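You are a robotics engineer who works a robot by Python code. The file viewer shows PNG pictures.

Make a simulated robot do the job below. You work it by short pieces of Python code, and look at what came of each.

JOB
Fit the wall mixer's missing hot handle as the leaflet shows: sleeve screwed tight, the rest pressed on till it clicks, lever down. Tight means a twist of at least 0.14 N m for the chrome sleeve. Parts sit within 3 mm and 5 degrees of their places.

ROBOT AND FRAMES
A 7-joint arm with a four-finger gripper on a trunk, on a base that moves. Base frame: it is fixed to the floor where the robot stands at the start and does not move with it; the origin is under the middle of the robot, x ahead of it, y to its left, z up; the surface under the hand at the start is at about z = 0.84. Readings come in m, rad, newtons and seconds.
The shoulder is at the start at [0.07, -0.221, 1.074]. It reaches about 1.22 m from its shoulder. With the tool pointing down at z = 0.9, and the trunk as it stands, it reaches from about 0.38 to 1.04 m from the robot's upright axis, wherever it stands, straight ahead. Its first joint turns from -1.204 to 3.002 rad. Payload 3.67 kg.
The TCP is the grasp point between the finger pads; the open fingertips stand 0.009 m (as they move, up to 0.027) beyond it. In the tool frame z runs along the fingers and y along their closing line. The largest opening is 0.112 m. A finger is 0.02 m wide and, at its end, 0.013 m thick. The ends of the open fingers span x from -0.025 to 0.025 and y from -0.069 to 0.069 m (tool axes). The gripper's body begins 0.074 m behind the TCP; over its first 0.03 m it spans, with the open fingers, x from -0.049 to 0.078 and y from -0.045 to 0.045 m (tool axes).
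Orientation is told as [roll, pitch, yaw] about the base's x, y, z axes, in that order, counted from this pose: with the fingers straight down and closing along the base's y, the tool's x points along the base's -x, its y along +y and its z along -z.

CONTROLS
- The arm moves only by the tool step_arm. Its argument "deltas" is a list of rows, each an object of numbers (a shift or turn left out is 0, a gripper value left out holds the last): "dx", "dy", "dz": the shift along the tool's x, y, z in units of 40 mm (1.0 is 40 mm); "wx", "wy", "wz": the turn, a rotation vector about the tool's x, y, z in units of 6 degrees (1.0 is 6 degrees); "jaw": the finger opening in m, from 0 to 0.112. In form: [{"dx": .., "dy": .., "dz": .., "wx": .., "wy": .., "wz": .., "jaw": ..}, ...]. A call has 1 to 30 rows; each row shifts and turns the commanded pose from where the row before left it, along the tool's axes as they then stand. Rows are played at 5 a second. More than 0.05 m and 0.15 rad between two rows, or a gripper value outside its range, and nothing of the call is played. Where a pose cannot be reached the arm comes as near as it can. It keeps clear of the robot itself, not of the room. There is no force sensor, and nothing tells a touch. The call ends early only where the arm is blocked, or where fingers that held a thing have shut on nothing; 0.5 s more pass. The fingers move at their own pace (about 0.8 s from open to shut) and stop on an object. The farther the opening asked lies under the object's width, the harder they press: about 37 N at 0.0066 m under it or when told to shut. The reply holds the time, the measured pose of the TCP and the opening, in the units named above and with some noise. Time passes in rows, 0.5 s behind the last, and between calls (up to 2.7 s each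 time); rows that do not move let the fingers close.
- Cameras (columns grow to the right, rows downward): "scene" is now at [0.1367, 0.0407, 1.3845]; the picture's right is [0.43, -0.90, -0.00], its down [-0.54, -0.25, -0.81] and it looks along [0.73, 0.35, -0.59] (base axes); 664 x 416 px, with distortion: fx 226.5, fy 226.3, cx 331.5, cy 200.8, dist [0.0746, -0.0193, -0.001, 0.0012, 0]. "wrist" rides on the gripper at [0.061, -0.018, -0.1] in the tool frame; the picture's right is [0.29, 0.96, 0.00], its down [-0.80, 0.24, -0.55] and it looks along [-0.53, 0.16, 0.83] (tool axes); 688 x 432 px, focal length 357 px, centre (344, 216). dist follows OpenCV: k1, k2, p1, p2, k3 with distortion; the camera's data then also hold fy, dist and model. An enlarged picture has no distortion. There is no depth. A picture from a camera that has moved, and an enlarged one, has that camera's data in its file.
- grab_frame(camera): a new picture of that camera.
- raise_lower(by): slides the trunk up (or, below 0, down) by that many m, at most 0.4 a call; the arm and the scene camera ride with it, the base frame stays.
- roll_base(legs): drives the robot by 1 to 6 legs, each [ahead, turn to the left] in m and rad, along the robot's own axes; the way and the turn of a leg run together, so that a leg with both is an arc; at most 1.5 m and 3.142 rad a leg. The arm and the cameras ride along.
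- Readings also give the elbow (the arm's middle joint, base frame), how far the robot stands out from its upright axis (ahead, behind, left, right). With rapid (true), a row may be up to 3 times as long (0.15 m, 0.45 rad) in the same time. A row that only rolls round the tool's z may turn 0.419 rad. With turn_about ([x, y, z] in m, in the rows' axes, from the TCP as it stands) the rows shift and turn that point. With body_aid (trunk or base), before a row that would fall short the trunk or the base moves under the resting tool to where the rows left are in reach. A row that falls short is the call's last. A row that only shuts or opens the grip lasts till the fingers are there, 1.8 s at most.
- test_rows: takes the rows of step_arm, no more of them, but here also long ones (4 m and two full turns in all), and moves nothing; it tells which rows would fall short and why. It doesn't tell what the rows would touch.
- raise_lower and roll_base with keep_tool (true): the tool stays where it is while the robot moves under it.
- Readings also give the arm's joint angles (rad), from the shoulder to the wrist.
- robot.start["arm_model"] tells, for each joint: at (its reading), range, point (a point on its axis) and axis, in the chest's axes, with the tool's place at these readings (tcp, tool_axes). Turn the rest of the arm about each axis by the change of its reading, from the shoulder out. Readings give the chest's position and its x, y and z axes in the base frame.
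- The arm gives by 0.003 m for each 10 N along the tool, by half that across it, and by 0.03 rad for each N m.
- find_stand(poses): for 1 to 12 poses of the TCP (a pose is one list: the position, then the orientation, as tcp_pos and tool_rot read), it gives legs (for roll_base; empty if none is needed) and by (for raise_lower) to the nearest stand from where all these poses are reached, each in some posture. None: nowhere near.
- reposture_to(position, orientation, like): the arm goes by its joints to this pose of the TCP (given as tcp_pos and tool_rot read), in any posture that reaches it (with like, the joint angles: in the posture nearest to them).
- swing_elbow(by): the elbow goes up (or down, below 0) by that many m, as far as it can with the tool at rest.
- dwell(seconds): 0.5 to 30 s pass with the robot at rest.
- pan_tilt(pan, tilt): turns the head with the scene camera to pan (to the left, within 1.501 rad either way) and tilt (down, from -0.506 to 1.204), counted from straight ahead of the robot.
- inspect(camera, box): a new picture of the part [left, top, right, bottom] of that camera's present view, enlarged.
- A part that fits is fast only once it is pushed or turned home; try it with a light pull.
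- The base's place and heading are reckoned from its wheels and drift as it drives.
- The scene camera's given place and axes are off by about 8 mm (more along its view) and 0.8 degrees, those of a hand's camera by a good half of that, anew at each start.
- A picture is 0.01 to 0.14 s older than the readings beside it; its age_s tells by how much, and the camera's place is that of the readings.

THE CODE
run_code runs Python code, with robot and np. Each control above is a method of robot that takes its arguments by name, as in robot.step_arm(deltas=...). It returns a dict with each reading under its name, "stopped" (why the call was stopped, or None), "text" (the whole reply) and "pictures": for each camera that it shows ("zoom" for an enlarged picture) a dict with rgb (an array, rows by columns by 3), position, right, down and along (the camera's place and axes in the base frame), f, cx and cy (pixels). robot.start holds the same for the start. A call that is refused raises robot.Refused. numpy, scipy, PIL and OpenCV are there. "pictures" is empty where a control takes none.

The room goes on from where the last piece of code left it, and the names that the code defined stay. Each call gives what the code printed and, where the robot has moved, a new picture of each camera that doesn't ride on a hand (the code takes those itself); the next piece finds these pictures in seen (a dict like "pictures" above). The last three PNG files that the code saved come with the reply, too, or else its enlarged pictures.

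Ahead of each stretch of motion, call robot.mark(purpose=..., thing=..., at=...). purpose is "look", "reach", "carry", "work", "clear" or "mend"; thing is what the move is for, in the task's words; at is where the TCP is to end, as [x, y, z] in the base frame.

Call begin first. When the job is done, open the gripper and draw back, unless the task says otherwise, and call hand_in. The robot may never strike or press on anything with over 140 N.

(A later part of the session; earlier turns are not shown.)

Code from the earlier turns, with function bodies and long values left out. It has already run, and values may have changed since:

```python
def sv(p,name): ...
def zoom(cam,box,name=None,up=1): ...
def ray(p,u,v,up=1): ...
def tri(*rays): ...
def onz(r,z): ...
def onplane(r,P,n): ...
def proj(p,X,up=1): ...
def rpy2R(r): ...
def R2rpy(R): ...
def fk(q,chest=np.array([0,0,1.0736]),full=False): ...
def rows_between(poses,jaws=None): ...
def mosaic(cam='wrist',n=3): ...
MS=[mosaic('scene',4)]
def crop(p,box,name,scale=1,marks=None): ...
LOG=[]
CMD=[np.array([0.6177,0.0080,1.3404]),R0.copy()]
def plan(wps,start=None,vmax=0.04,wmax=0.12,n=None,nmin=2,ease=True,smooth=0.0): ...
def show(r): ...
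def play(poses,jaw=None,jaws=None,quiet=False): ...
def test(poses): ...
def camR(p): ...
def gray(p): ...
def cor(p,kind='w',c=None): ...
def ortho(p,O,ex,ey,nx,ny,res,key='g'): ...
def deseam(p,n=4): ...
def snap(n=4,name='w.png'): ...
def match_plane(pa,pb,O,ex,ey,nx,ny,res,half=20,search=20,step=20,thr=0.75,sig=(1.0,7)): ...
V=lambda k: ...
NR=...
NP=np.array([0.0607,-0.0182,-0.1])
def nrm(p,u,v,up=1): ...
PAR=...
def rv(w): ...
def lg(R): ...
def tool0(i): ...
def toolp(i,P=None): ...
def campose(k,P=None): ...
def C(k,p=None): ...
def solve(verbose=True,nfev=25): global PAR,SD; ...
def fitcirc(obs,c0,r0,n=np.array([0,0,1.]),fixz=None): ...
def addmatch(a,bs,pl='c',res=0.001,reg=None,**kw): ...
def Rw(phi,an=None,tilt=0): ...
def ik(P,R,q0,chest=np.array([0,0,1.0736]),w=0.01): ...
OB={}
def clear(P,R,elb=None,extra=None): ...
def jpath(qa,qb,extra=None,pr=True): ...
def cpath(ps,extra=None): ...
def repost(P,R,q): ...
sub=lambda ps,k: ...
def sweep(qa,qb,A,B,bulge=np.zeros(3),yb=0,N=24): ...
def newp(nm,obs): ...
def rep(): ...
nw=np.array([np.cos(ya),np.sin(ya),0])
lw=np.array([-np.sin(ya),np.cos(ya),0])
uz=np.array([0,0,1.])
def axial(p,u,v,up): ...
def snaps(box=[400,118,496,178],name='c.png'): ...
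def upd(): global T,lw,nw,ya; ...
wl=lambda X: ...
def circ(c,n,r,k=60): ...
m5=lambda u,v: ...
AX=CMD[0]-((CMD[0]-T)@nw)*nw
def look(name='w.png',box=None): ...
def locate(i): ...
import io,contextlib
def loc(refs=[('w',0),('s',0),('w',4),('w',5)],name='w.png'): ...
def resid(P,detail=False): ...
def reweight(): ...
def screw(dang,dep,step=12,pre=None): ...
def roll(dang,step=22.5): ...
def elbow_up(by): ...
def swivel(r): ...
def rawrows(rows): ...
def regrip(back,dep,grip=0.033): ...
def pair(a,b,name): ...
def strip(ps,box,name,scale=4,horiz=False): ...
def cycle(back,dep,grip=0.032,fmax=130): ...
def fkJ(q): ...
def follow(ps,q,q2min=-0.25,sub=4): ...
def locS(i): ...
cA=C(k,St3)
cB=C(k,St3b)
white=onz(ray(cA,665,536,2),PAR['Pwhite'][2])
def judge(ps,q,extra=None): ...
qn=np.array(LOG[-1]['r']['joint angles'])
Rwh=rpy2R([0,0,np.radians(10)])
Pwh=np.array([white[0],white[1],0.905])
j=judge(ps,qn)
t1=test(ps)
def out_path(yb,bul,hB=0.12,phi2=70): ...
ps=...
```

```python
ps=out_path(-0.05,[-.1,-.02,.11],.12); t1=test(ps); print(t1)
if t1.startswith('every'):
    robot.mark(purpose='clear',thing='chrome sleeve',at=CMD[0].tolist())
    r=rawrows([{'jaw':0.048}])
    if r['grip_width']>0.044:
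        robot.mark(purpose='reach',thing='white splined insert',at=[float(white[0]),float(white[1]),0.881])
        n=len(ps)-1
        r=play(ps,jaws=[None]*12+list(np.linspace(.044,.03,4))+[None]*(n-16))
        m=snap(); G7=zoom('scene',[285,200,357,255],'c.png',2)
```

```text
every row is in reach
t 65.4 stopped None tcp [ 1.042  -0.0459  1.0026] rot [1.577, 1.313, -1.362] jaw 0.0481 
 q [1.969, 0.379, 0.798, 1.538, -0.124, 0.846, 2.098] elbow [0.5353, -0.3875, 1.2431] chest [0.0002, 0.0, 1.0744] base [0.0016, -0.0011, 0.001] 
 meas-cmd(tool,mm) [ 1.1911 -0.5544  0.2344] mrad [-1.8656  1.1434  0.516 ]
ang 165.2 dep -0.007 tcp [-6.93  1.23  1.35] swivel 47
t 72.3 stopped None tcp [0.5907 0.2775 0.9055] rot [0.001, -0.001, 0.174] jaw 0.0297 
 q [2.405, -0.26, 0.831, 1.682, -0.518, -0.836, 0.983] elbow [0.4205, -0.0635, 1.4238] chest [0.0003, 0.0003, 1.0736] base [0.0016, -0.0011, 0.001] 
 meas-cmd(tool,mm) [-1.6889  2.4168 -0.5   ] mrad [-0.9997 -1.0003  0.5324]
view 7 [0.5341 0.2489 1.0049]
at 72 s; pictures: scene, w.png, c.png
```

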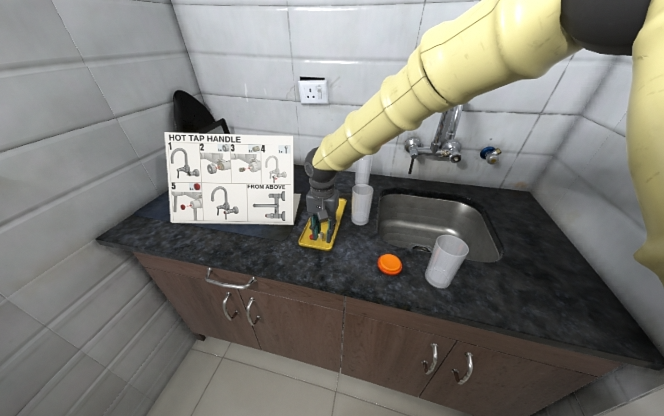

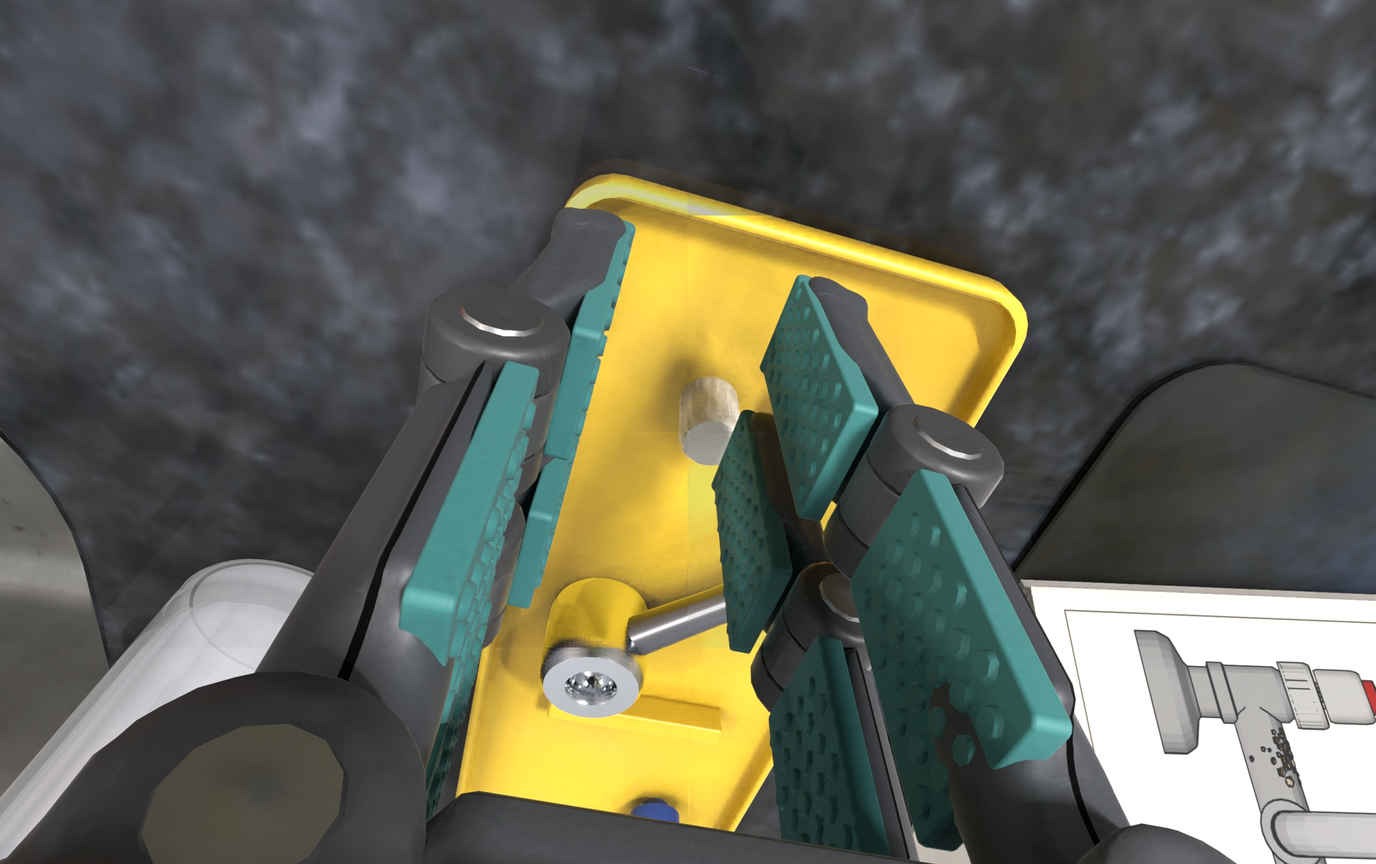

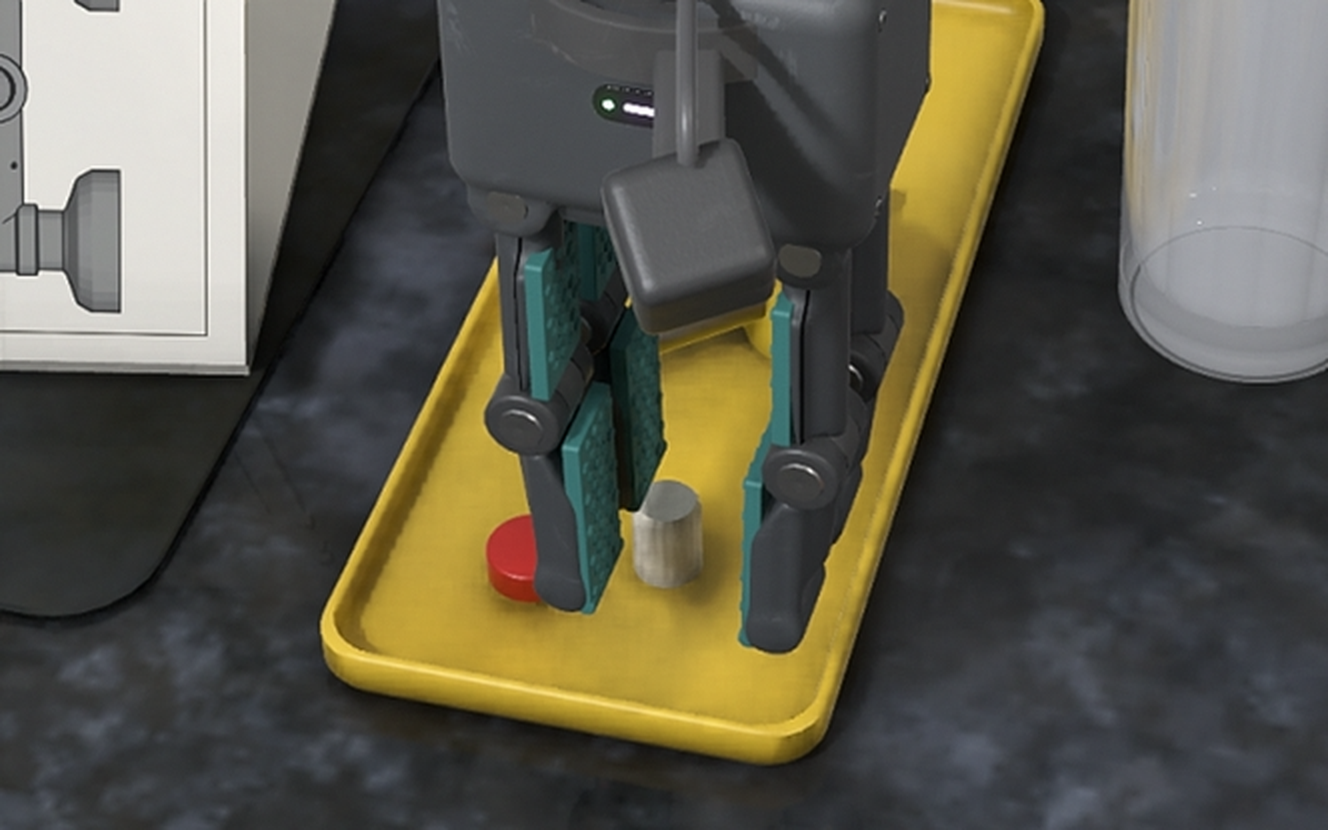

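```python
def newS():
    s=mosaic('scene',4); gray(s); MS.append(s); k=('s',len(MS)-1)
    with contextlib.redirect_stdout(io.StringIO()):
        addmatch(k,[('s',0)],search=8,step=50); addmatch(k,[('s',0)],pl='w',search=8,step=30)
    locS(k[1]); return k
ks=newS(); print(ks)
addmatch(('w',7),[('w',0),('s',0)],search=8,step=16,half=15)
reweight(); t,R=locate(7); print(t,t-CMD[0],lg(R@CMD[1].T))
Z7=zoom('wrist',[300,170,410,250],'a.png',2); S7=zoom('scene',[292,214,356,254],'b.png',2); Sm7=zoom('scene',[425,135,485,175],'c.png',2)
```

```text
('s', 6)
('w', 7) ('w', 0) c 39 [-1.4481 -0.8545  0.9469] [0.4398 0.4887]
('w', 7) ('s', 0) c 38 [-1.2781 -0.7266  0.9383] [0.319  0.4425]
view 7 tcp [-383.99  409.23  -96.1 ] cmd [-384.99  407.11  -96.25] axis mrad (l,z) 0.2 -1000.0
[0.59   0.2771 0.9052] [0.0005 0.0023 0.0002] [ 0.0002 -0.0004  0.0013]
at 72 s; pictures: a.png, b.png, c.png
```

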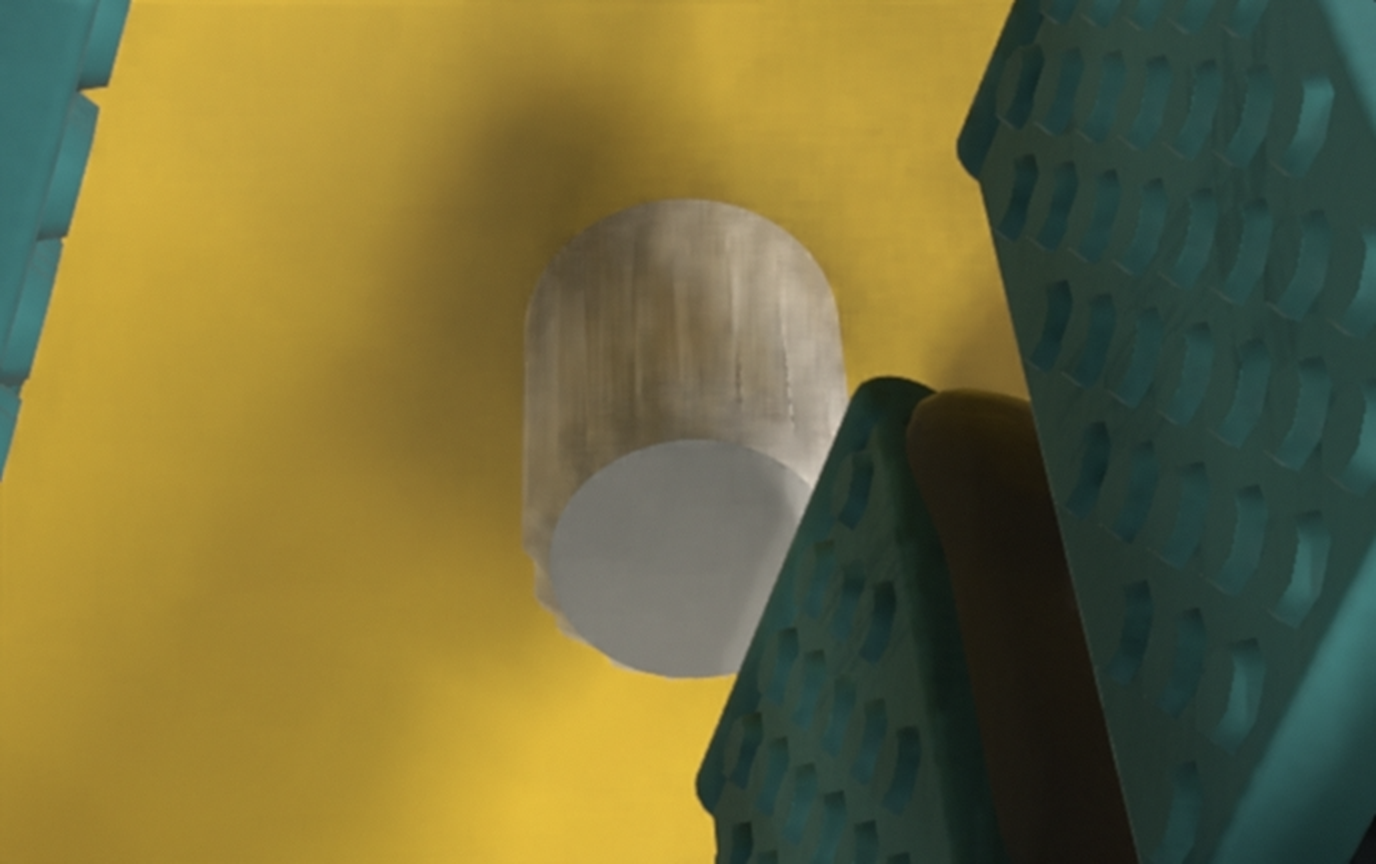

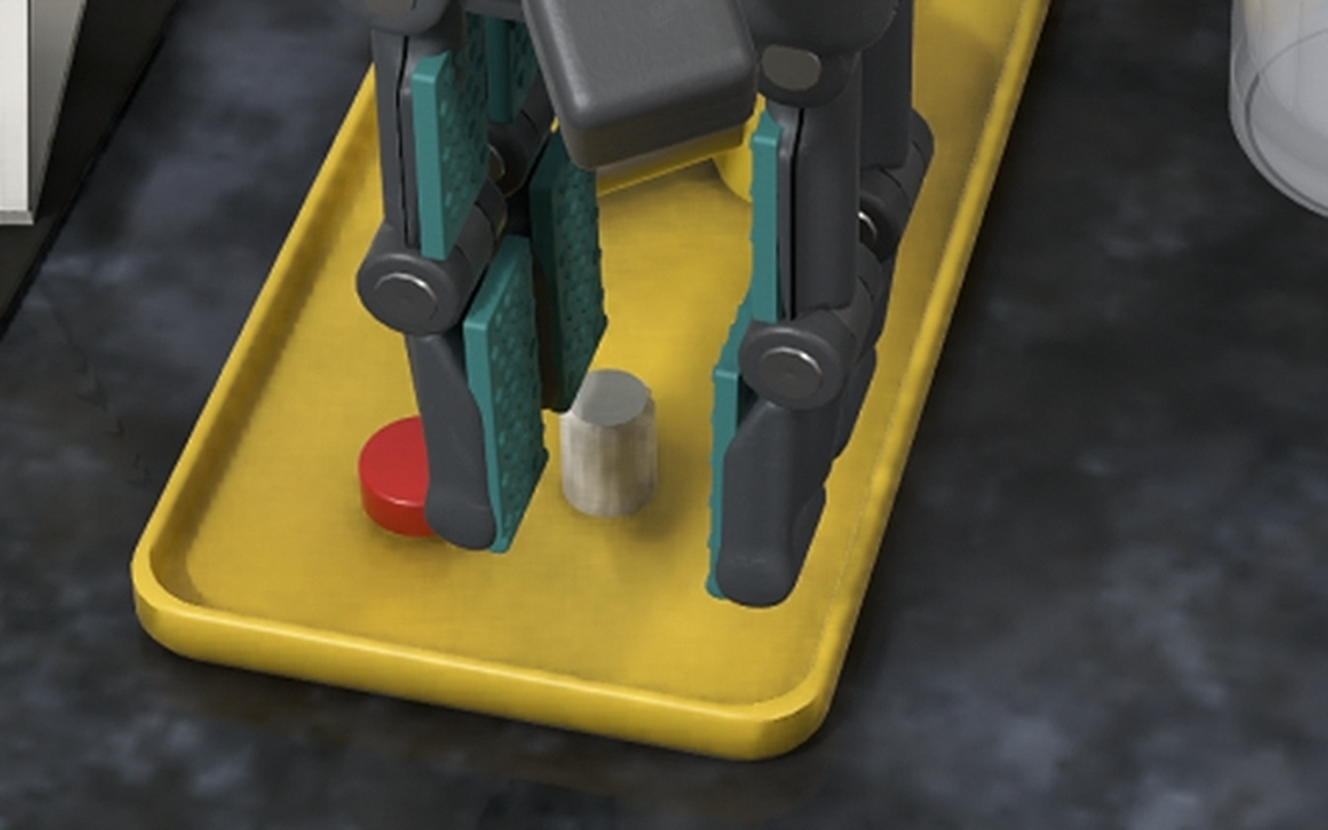

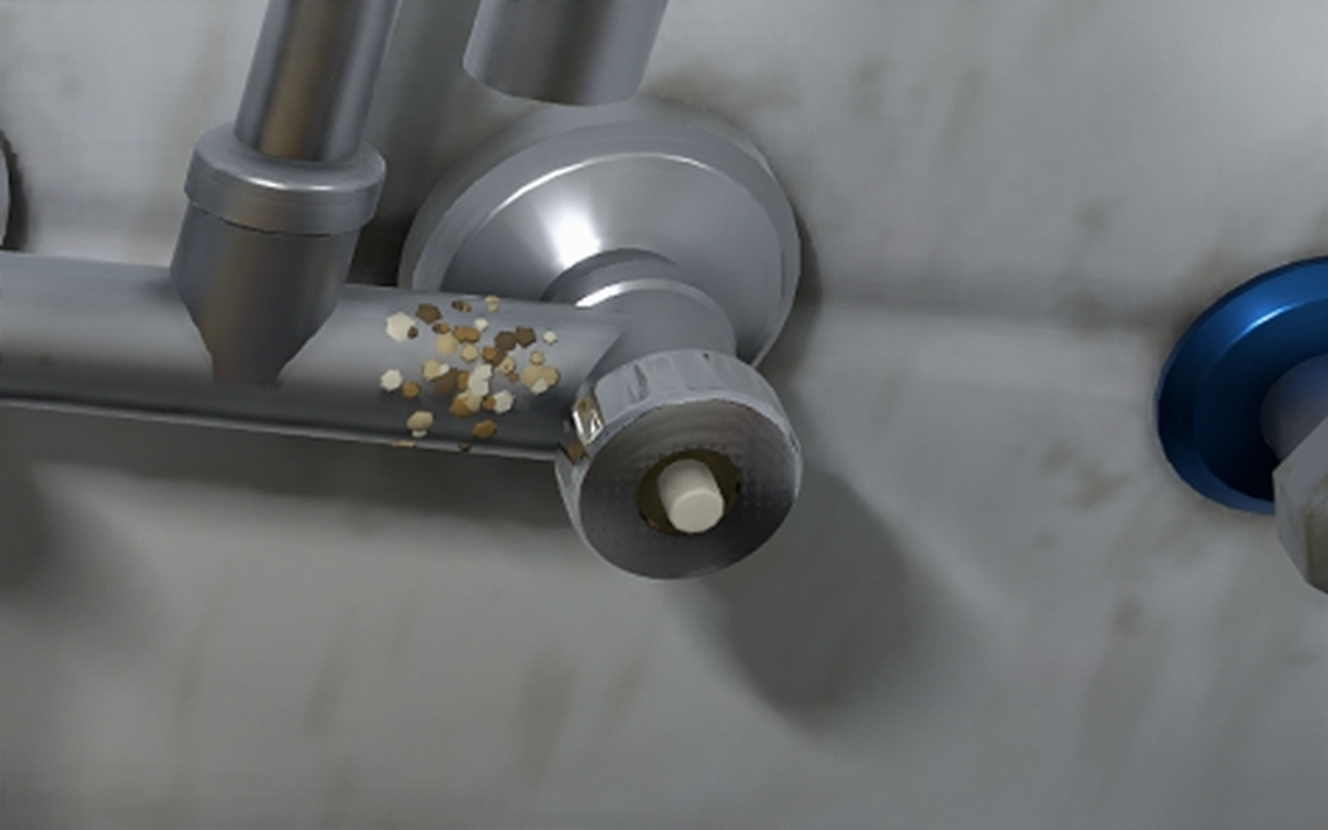

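```python
c7=C(('w',7),Z7); cs7=C(ks,S7); c7m=C(('w',7))
white,e=tri(ray(c7,693,557,2),ray(cs7,612,397,2)); print(white,e,onz(ray(c7,693,557,2),.8634),onz(ray(cs7,612,397,2),.8634))
red=onz(ray(cs7,421.5,461.5,2),.8561); print('red',red,(red-white)@nw,(red-white)@lw)
print('hub',tri(ray(c7m,590.5,686.5,.5),ray(cB,673.5,488,2)))
for q in [(865,500),(905,380),(600,690)]:
    X=onz(ray(cs7,*q,2),.8512); print('rim',(X-white)@nw,(X-white)@lw)
crop(c7,(200,50,500,400),'a.png',3,[proj(c7,circ(white-uz*a,uz,r_)) for a,r_ in[(0,.0066),(.0015,.0078),(.020,.0078)]]);
```

```text
[0.6119 0.2963 0.8631] [0.0003, 0.0003] [0.6116 0.2966 0.8634] [0.6117 0.2959 0.8634]
red [0.5927 0.3198 0.8561] -0.013962852168426939 0.026884723880467393
hub (array([0.6945, 0.3023, 0.8734]), [0.0002, 0.0002])
rim -0.0009411014307593015 -0.04148809355773428
rim 0.026625669825964763 -0.04175205959030314
rim -0.04867988620951106 -0.011701427892740847
at 72 s; pictures: a.png
```

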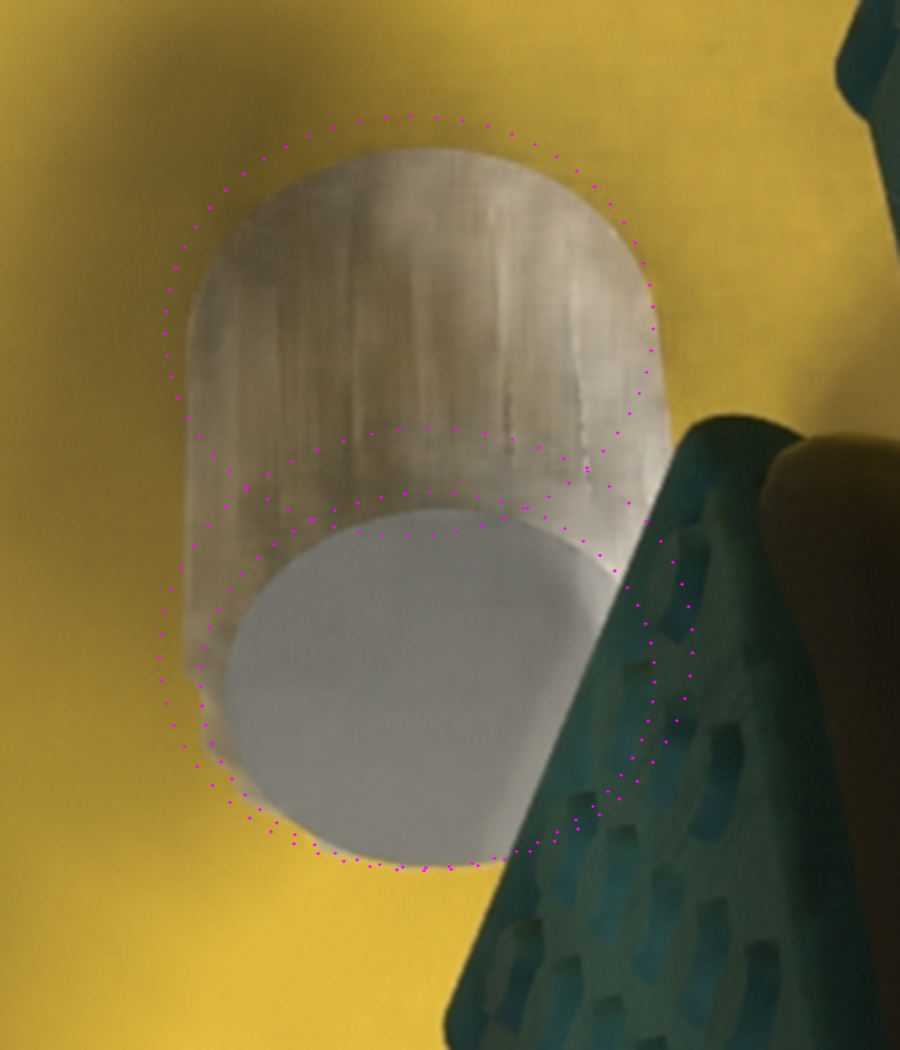

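```python
print('cap dia',np.linalg.norm(onz(ray(cA,356.5,467,2),.8555)-onz(ray(cA,483,467,2),.8555)))
white=np.array([0.6117,0.2964,0.8632]); OFF=t-CMD[0]
Rwh=rpy2R([0,0,np.radians(39)]); Ph=np.array([white[0],white[1],0.897])-0.001*Rwh[:,1]-OFF
ps=plan([(Ph,Rwh)],vmax=.015,wmax=.13); print(len(ps),test(ps))
robot.mark(purpose='reach',thing='white splined insert',at=[float(white[0]),float(white[1]),0.877])
r=play(ps,jaws=[.025,.02,.016]+[None]*(len(ps)-4))
m=snap(); ks=newS(); S8=zoom('scene',[292,208,356,248],'b.png',2); Z8=zoom('wrist',[280,120,420,220],'a.png',2)
addmatch(('w',8),[('w',0),('s',0),('w',7)],search=8,step=16,half=15); reweight(); t,R=locate(8); print(t,t-CMD[0],lg(R@CMD[1].T))
print('insert in tool',R.T@(white-t),'cap',R.T@(red-t))
```

```text
cap dia 0.019828889842642743
8 every row is in reach
t 74.0 stopped None tcp [0.6113 0.2941 0.897 ] rot [0.001, 0.006, 0.681] jaw 0.0155 
 q [2.285, -0.225, 0.899, 1.6, -0.675, -0.927, 0.564] elbow [0.4608, -0.0783, 1.3863] chest [-0.0008, 0.0003, 1.075] base [0.0016, -0.0011, 0.001] 
 meas-cmd(tool,mm) [-0.1043  0.8955 -0.1503] mrad [-0.999   6.0002 -0.3186]
view 8 [0.5768 0.2416 0.9958]
('w', 8) ('w', 0) c 26 [ 0.0074 -0.6966  0.9443] [0.1598 0.1874]
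('w', 8) ('s', 0) c 21 [-0.1334 -0.5153  0.9372] [0.2688 0.1423]
('w', 8) ('w', 7) c 8 [ 0.9307 -0.6049  0.9169] [0.3515 0.3384]
view 8 tcp [-359.76  421.13 -104.34] cmd [-359.37  420.7  -104.4 ] axis mrad (l,z) -2.0 -1000.0
[0.6113 0.2937 0.8969] [-0.0005  0.0003  0.0001] [-0.0032  0.0053  0.001 ]
insert in tool [-0.0022  0.0018  0.0337] cap [-0.0023  0.032   0.0408]
at 74 s; pictures: scene, w.png, b.png, a.png
```

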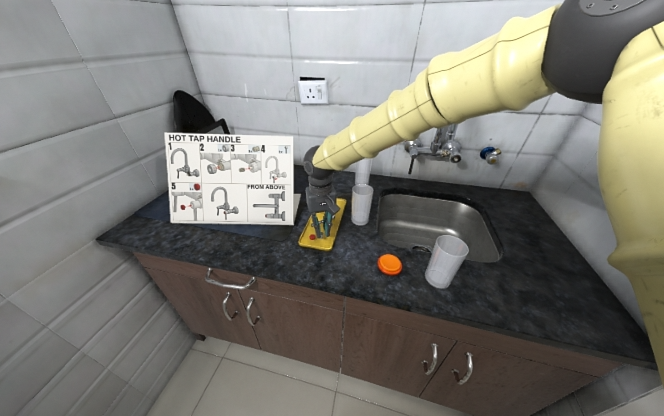

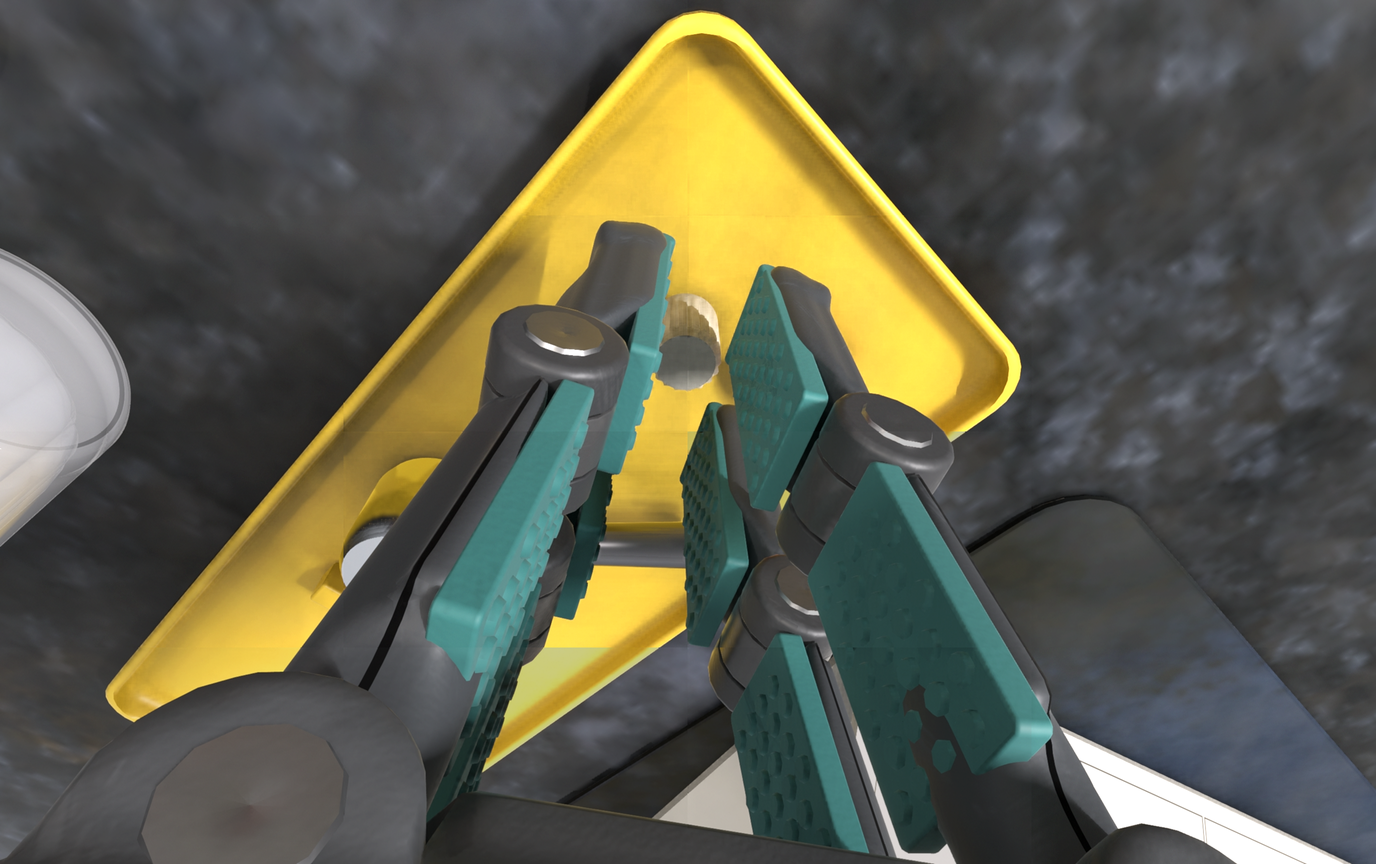

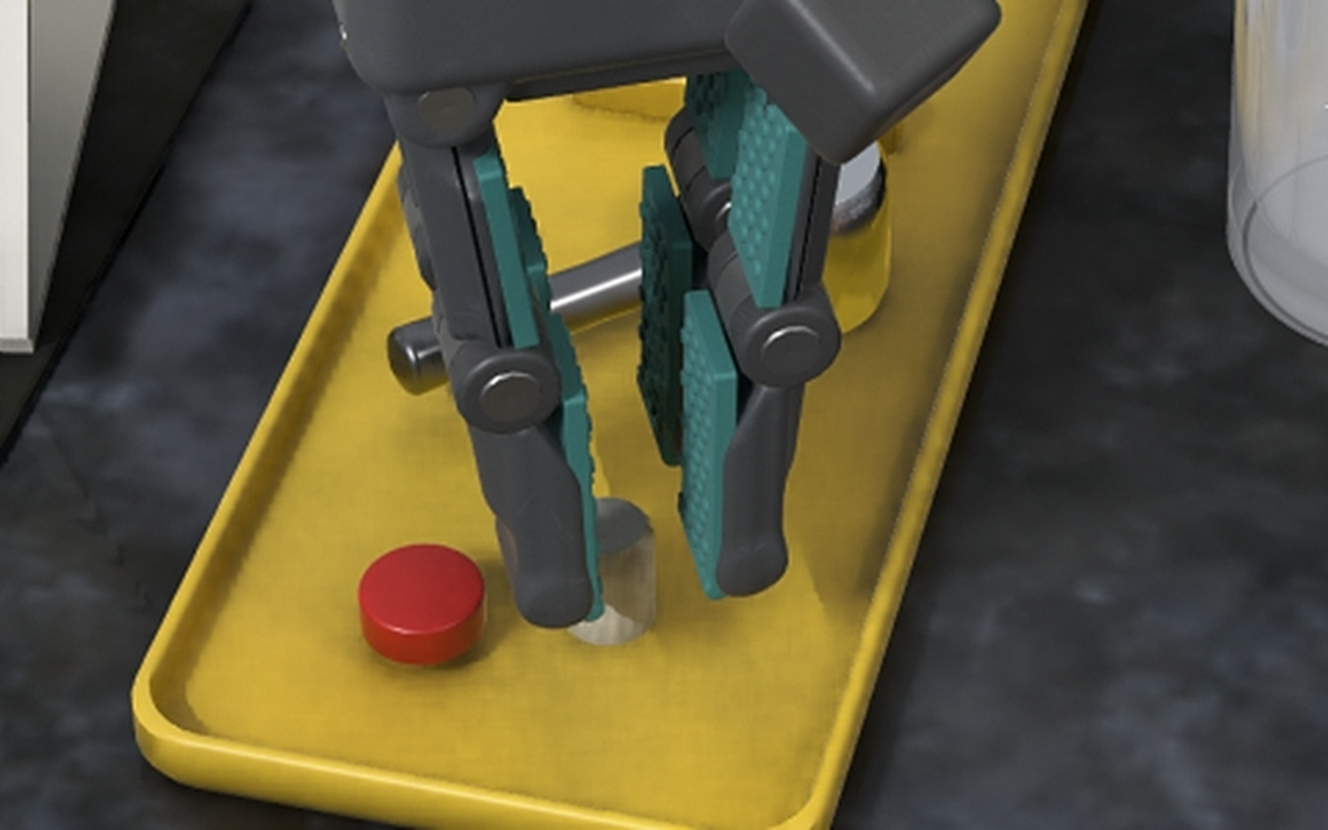

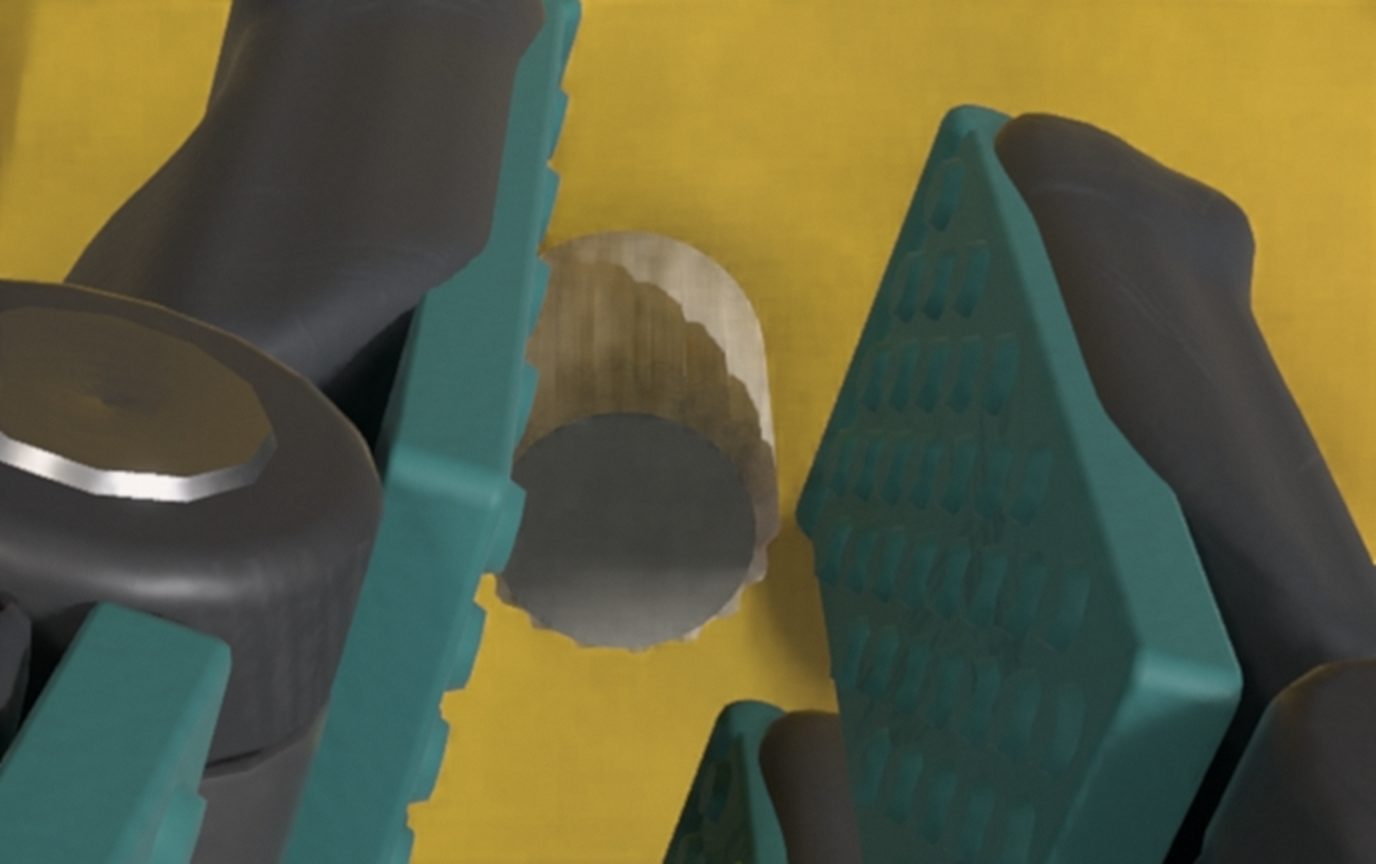

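```python
c8=C(('w',8),Z8); w8=onz(ray(c8,628,529,2),.8632); print(w8,R.T@(w8-t))
d=R.T@((w8*2+white)/3-t)
lat=R@np.array([d[0],d[1]-0.0007,0]); lat[2]=0
Rg=rv([0.002,-0.004,0])@CMD[1]
P1=CMD[0]+lat-0.003*uz; P2=CMD[0]+lat-(d[2]-0.0145)*uz
ps=[(CMD[0].copy(),CMD[1].copy()),(P1,Rg)]+[(P1+(P2-P1)*s,Rg) for s in (.15,.45,.8,1)]
r=play(ps); print(r['tcp_pos'])
Z9=zoom('wrist',[280,135,420,235],'a.png',2); S9=zoom('scene',[292,208,356,248],'b.png',2)
```

```text
[0.6112 0.2965 0.8632] [-0.0019  0.0023  0.0337]
t 75.4 stopped None tcp [0.6132 0.2971 0.878 ] rot [0.002, -0.002, 0.681] jaw 0.0155 
 q [2.269, -0.244, 0.88, 1.599, -0.684, -0.892, 0.571] elbow [0.4665, -0.0683, 1.3779] chest [-0.0009, 0.0004, 1.0749] base [0.0016, -0.0011, 0.001] 
 meas-cmd(tool,mm) [-1.4889  0.5897 -0.3519] mrad [-2.964   2.3674 -0.3183]
[0.6132, 0.2971, 0.878]
at 75 s; pictures: scene, a.png, b.png
```

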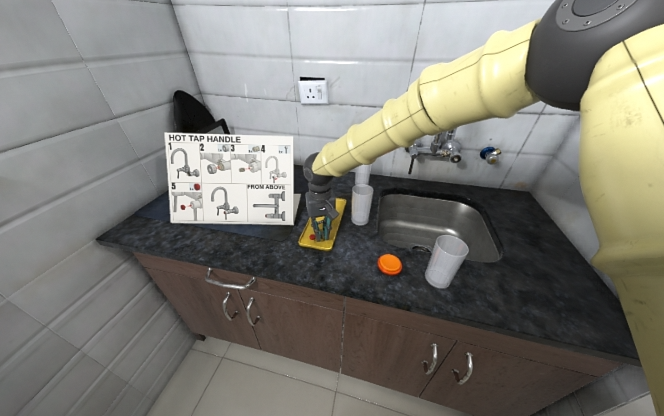

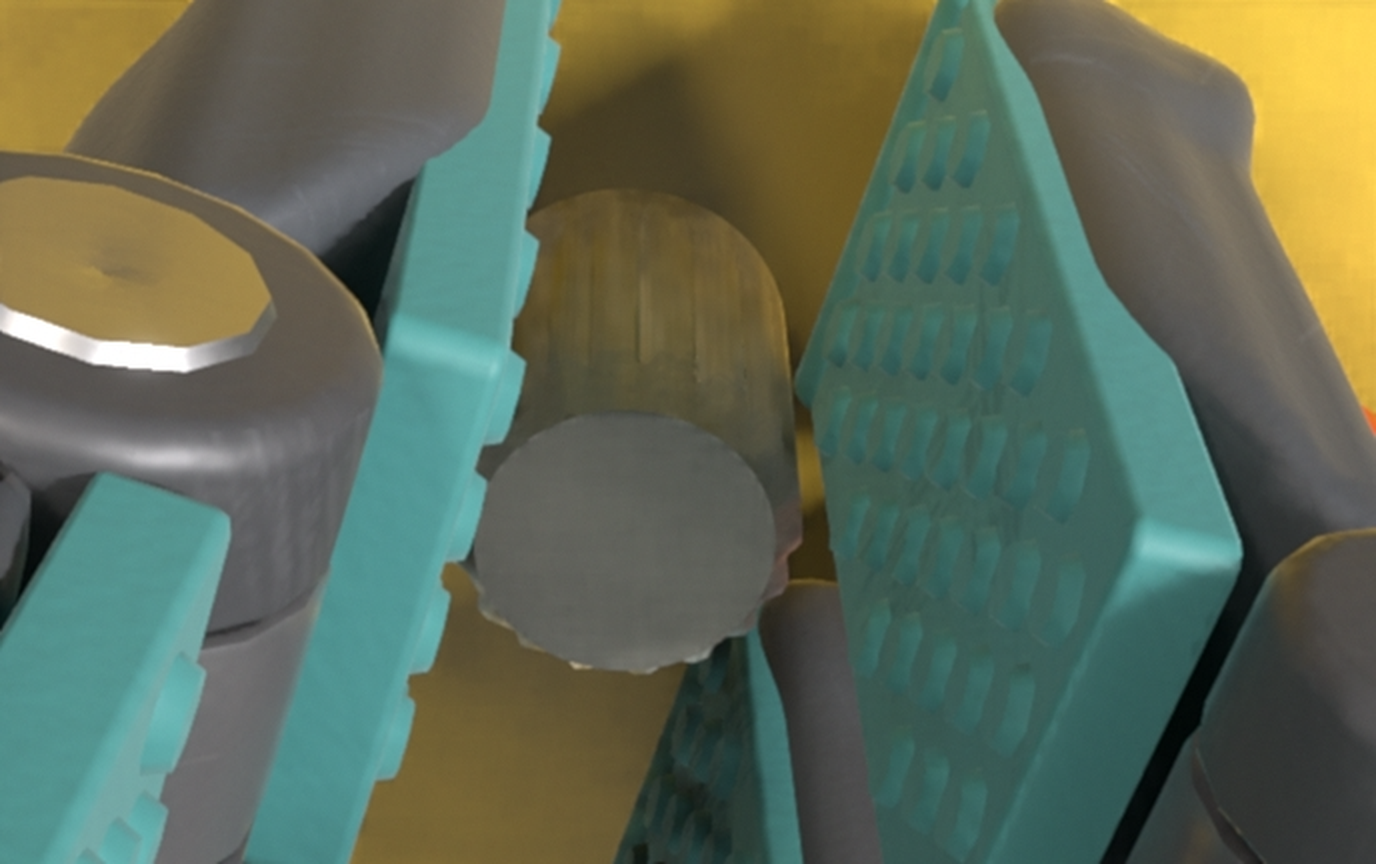

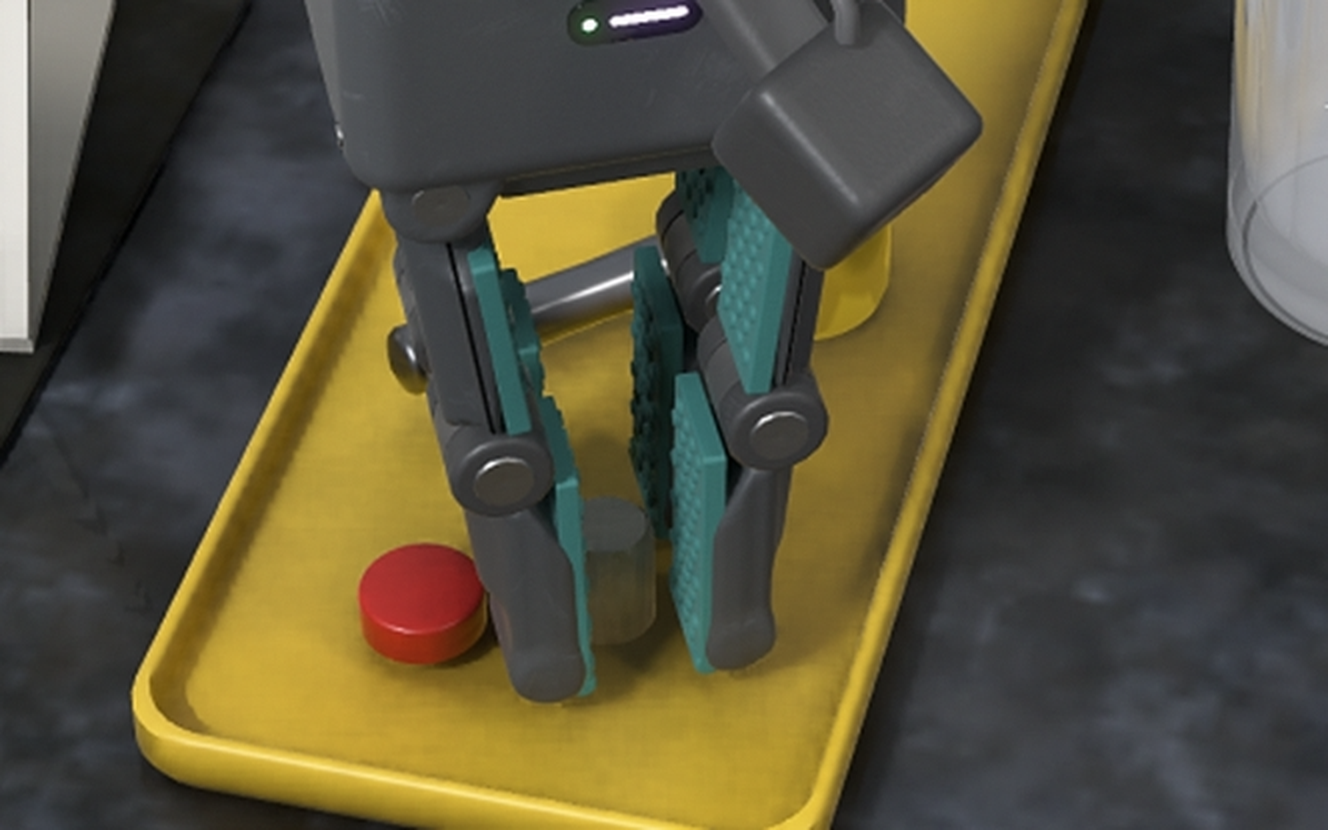

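```python
def toolcam(p):
    R=NR@rv(PAR['M'][3:]); d=dict(p); d.update(position=NP+PAR['M'][:3],right=R[:,0],down=R[:,1],along=R[:,2]); return d
print(onz(ray(toolcam(Z9),625,541,2),.0147))
r=rawrows([{'jaw':0.012},{'jaw':0.003}])
Z10=zoom('wrist',[280,135,420,235],'a.png',2); S10=zoom('scene',[292,208,356,248],'b.png',2)
```

```text
[0.0013 0.0011 0.0147]
t 76.2 stopped None tcp [0.6134 0.297  0.8778] rot [0.002, -0.002, 0.681] jaw 0.0107 
 q [2.269, -0.244, 0.88, 1.599, -0.684, -0.892, 0.571] elbow [0.466, -0.0702, 1.3772] chest [-0.0009, 0.0003, 1.0749] base [0.0016, -0.0011, 0.001] 
 meas-cmd(tool,mm) [-1.5805  0.3863 -0.1513] mrad [-2.964   2.3674 -0.3183]
ang 165.2 dep -0.3581 tcp [-357.05  423.96 -123.45] swivel -14
at 76 s; pictures: scene, a.png, b.png
```

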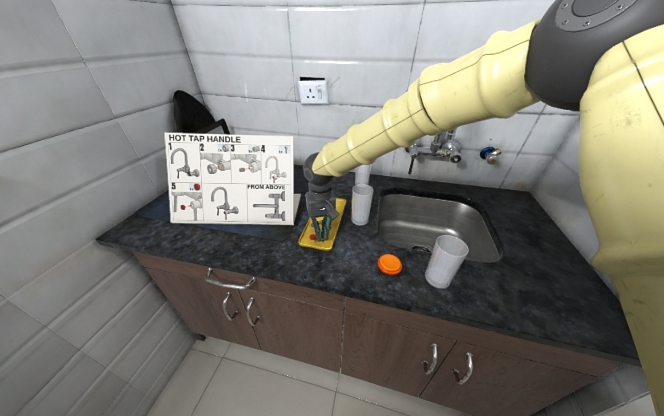

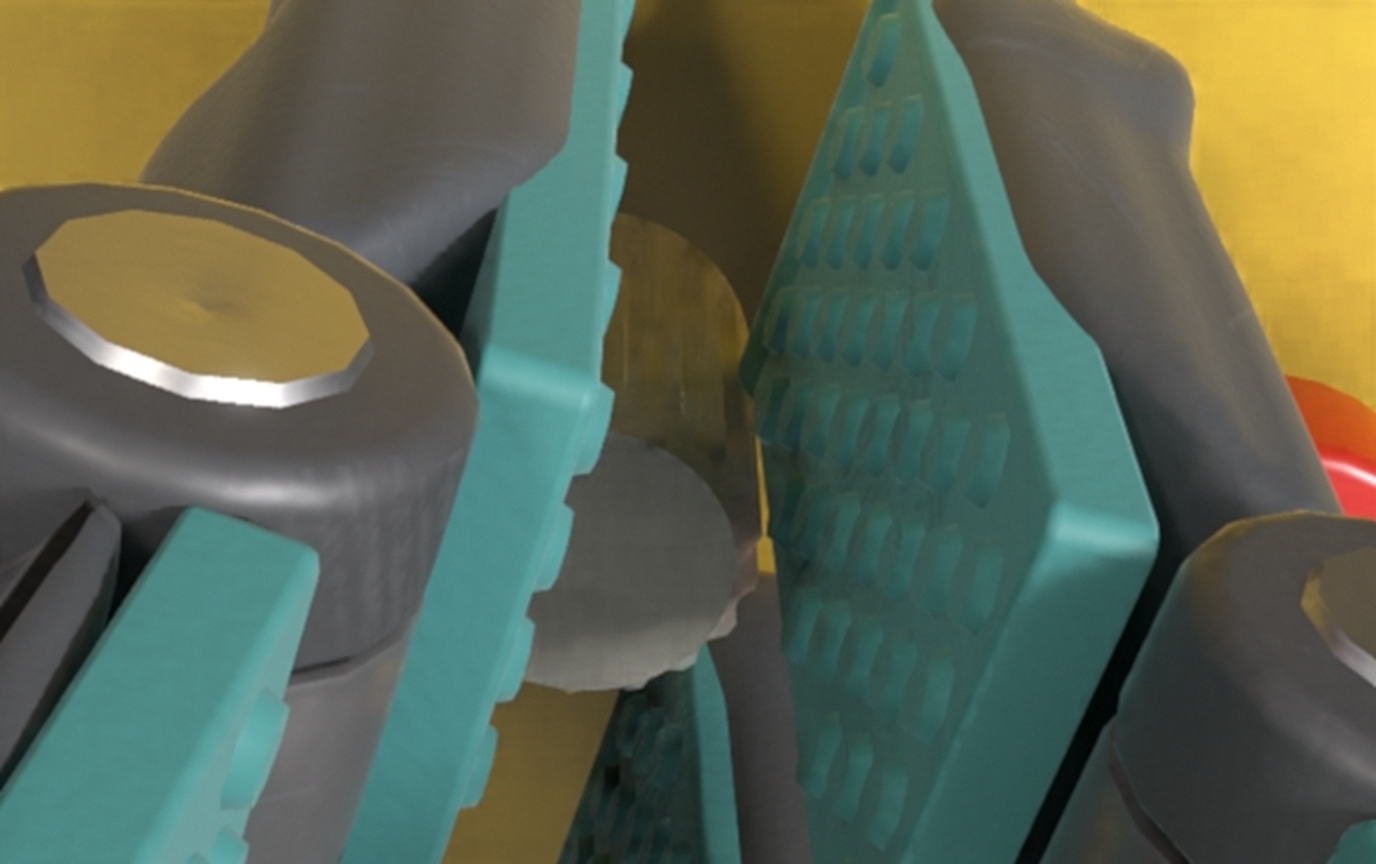

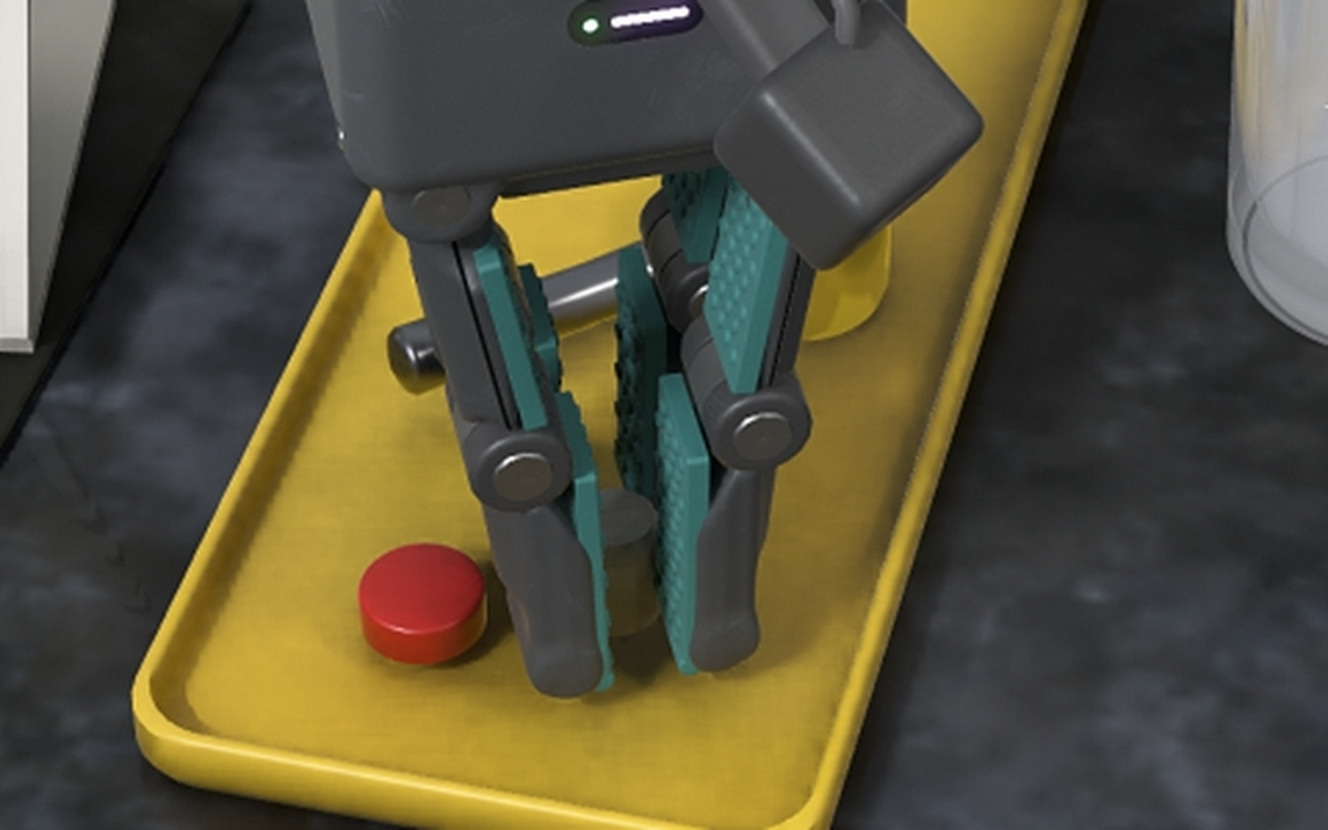

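```python
tc=toolcam(Z9); c=onz(ray(tc,625,541,2),.0147)
for q in [(484,616),(524,647),(577,668),(641,672),(703,660),(753,631),(787,588),(801,538)]:
    X=onz(ray(tc,*q,2),.0162)-c; print(round(np.degrees(np.arctan2(X[1],X[0]))%360,1),round(np.hypot(X[0],X[1])*1000,2),end=' | ')
tc=toolcam(Z10); c=onz(ray(tc,585,561,2),.0147); print('\n',c)
for q in [(571,692),(633,688),(688,667),(730,632),(755,587)]:
    X=onz(ray(tc,*q,2),.0162)-c; print(round(np.degrees(np.arctan2(X[1],X[0]))%360,1),round(np.hypot(X[0],X[1])*1000,2),end=' | ')
qn=np.array(LOG[-1]['r']['joint angles'])
def in_path(phi,dend,yb,bul,lift=0.13,Rl=None,dl=np.zeros(3),hA=0.008,tl=.15):
    Rl=CMD[1] if Rl is None else Rl
    B=(CMD[0]+[0.005,-0.015,lift]+dl,Rl); pre=[(CMD[0]+[0,0,0.04],CMD[1]),B]
    q1=follow(plan(pre),qn)[0][-1]
    A=(AX-0.135*nw+hA*uz,Rw(np.radians(phi),tilt=tl)); q2,_=ik(*A,np.array([2.45,-.05,.2,1.9,-.05,.9,np.radians(phi)]))
    return plan(pre+sweep(q1,q2,B,A,bulge=bul,yb=yb)+[(AX-dend*nw,Rw(np.radians(phi)))],vmax=.045,wmax=.145,smooth=.8)
print()
for yb in (-.1,0,.1,.2):
    ps=in_path(30,.06,yb,[-.1,-.02,.11]); print(yb,judge(ps,qn),test(ps)[:60])
L3=zoom('scene',[228,140,264,176],'c.png',2)
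```

```text
215.7 7.64 | 198.2 7.6 | 179.0 7.59 | 157.7 7.54 | 136.7 7.68 | 117.2 7.73 | 97.9 7.66 | 78.6 7.5 | 
 [-0.0001 -0.0002  0.0147]
168.1 7.6 | 147.6 7.64 | 127.8 7.68 | 108.7 7.67 | 89.8 7.58 | 
-0.1 {'n': 21, 'qend': array([ 2.29, -0.25, -0.01,  1.7 , -0.02,  1.  ,  0.71]), 'q5x': np.float64(-0.65), 'q5max': np.float64(0.68), 'elb': -0.267, 'dq': np.float64(0.19), 'cl': {'g1': 0.034, 'g3': 0.048, 'spout': 0.059}} every row is in reach
0 {'n': 20, 'qend': array([ 2.29, -0.25, -0.01,  1.7 , -0.02,  1.  ,  0.71]), 'q5x': np.float64(-0.71), 'q5max': np.float64(0.72), 'elb': -0.291, 'dq': np.float64(0.2), 'cl': {'g1': 0.033, 'g3': 0.048, 'spout': 0.059}} every row is in reach
0.1 {'n': 20, 'qend': array([ 2.29, -0.25, -0.01,  1.7 , -0.02,  1.  ,  0.71]), 'q5x': np.float64(-0.74), 'q5max': np.float64(0.74), 'elb': -0.319, 'dq': np.float64(0.19), 'cl': {'g1': 0.033, 'g3': 0.049, 'spout': 0.059}} every row is in reach
0.2 {'n': 20, 'qend': array([ 2.29, -0.23,  0.01,  1.7 , -0.03,  1.  ,  0.68]), 'q5x': np.float64(-0.78), 'q5max': np.float64(0.78), 'elb': -0.356, 'dq': np.float64(0.19), 'cl': {'g1': 0.034, 'g3': 0.049}} every row is in reach
at 76 s; pictures: scene, c.png
```

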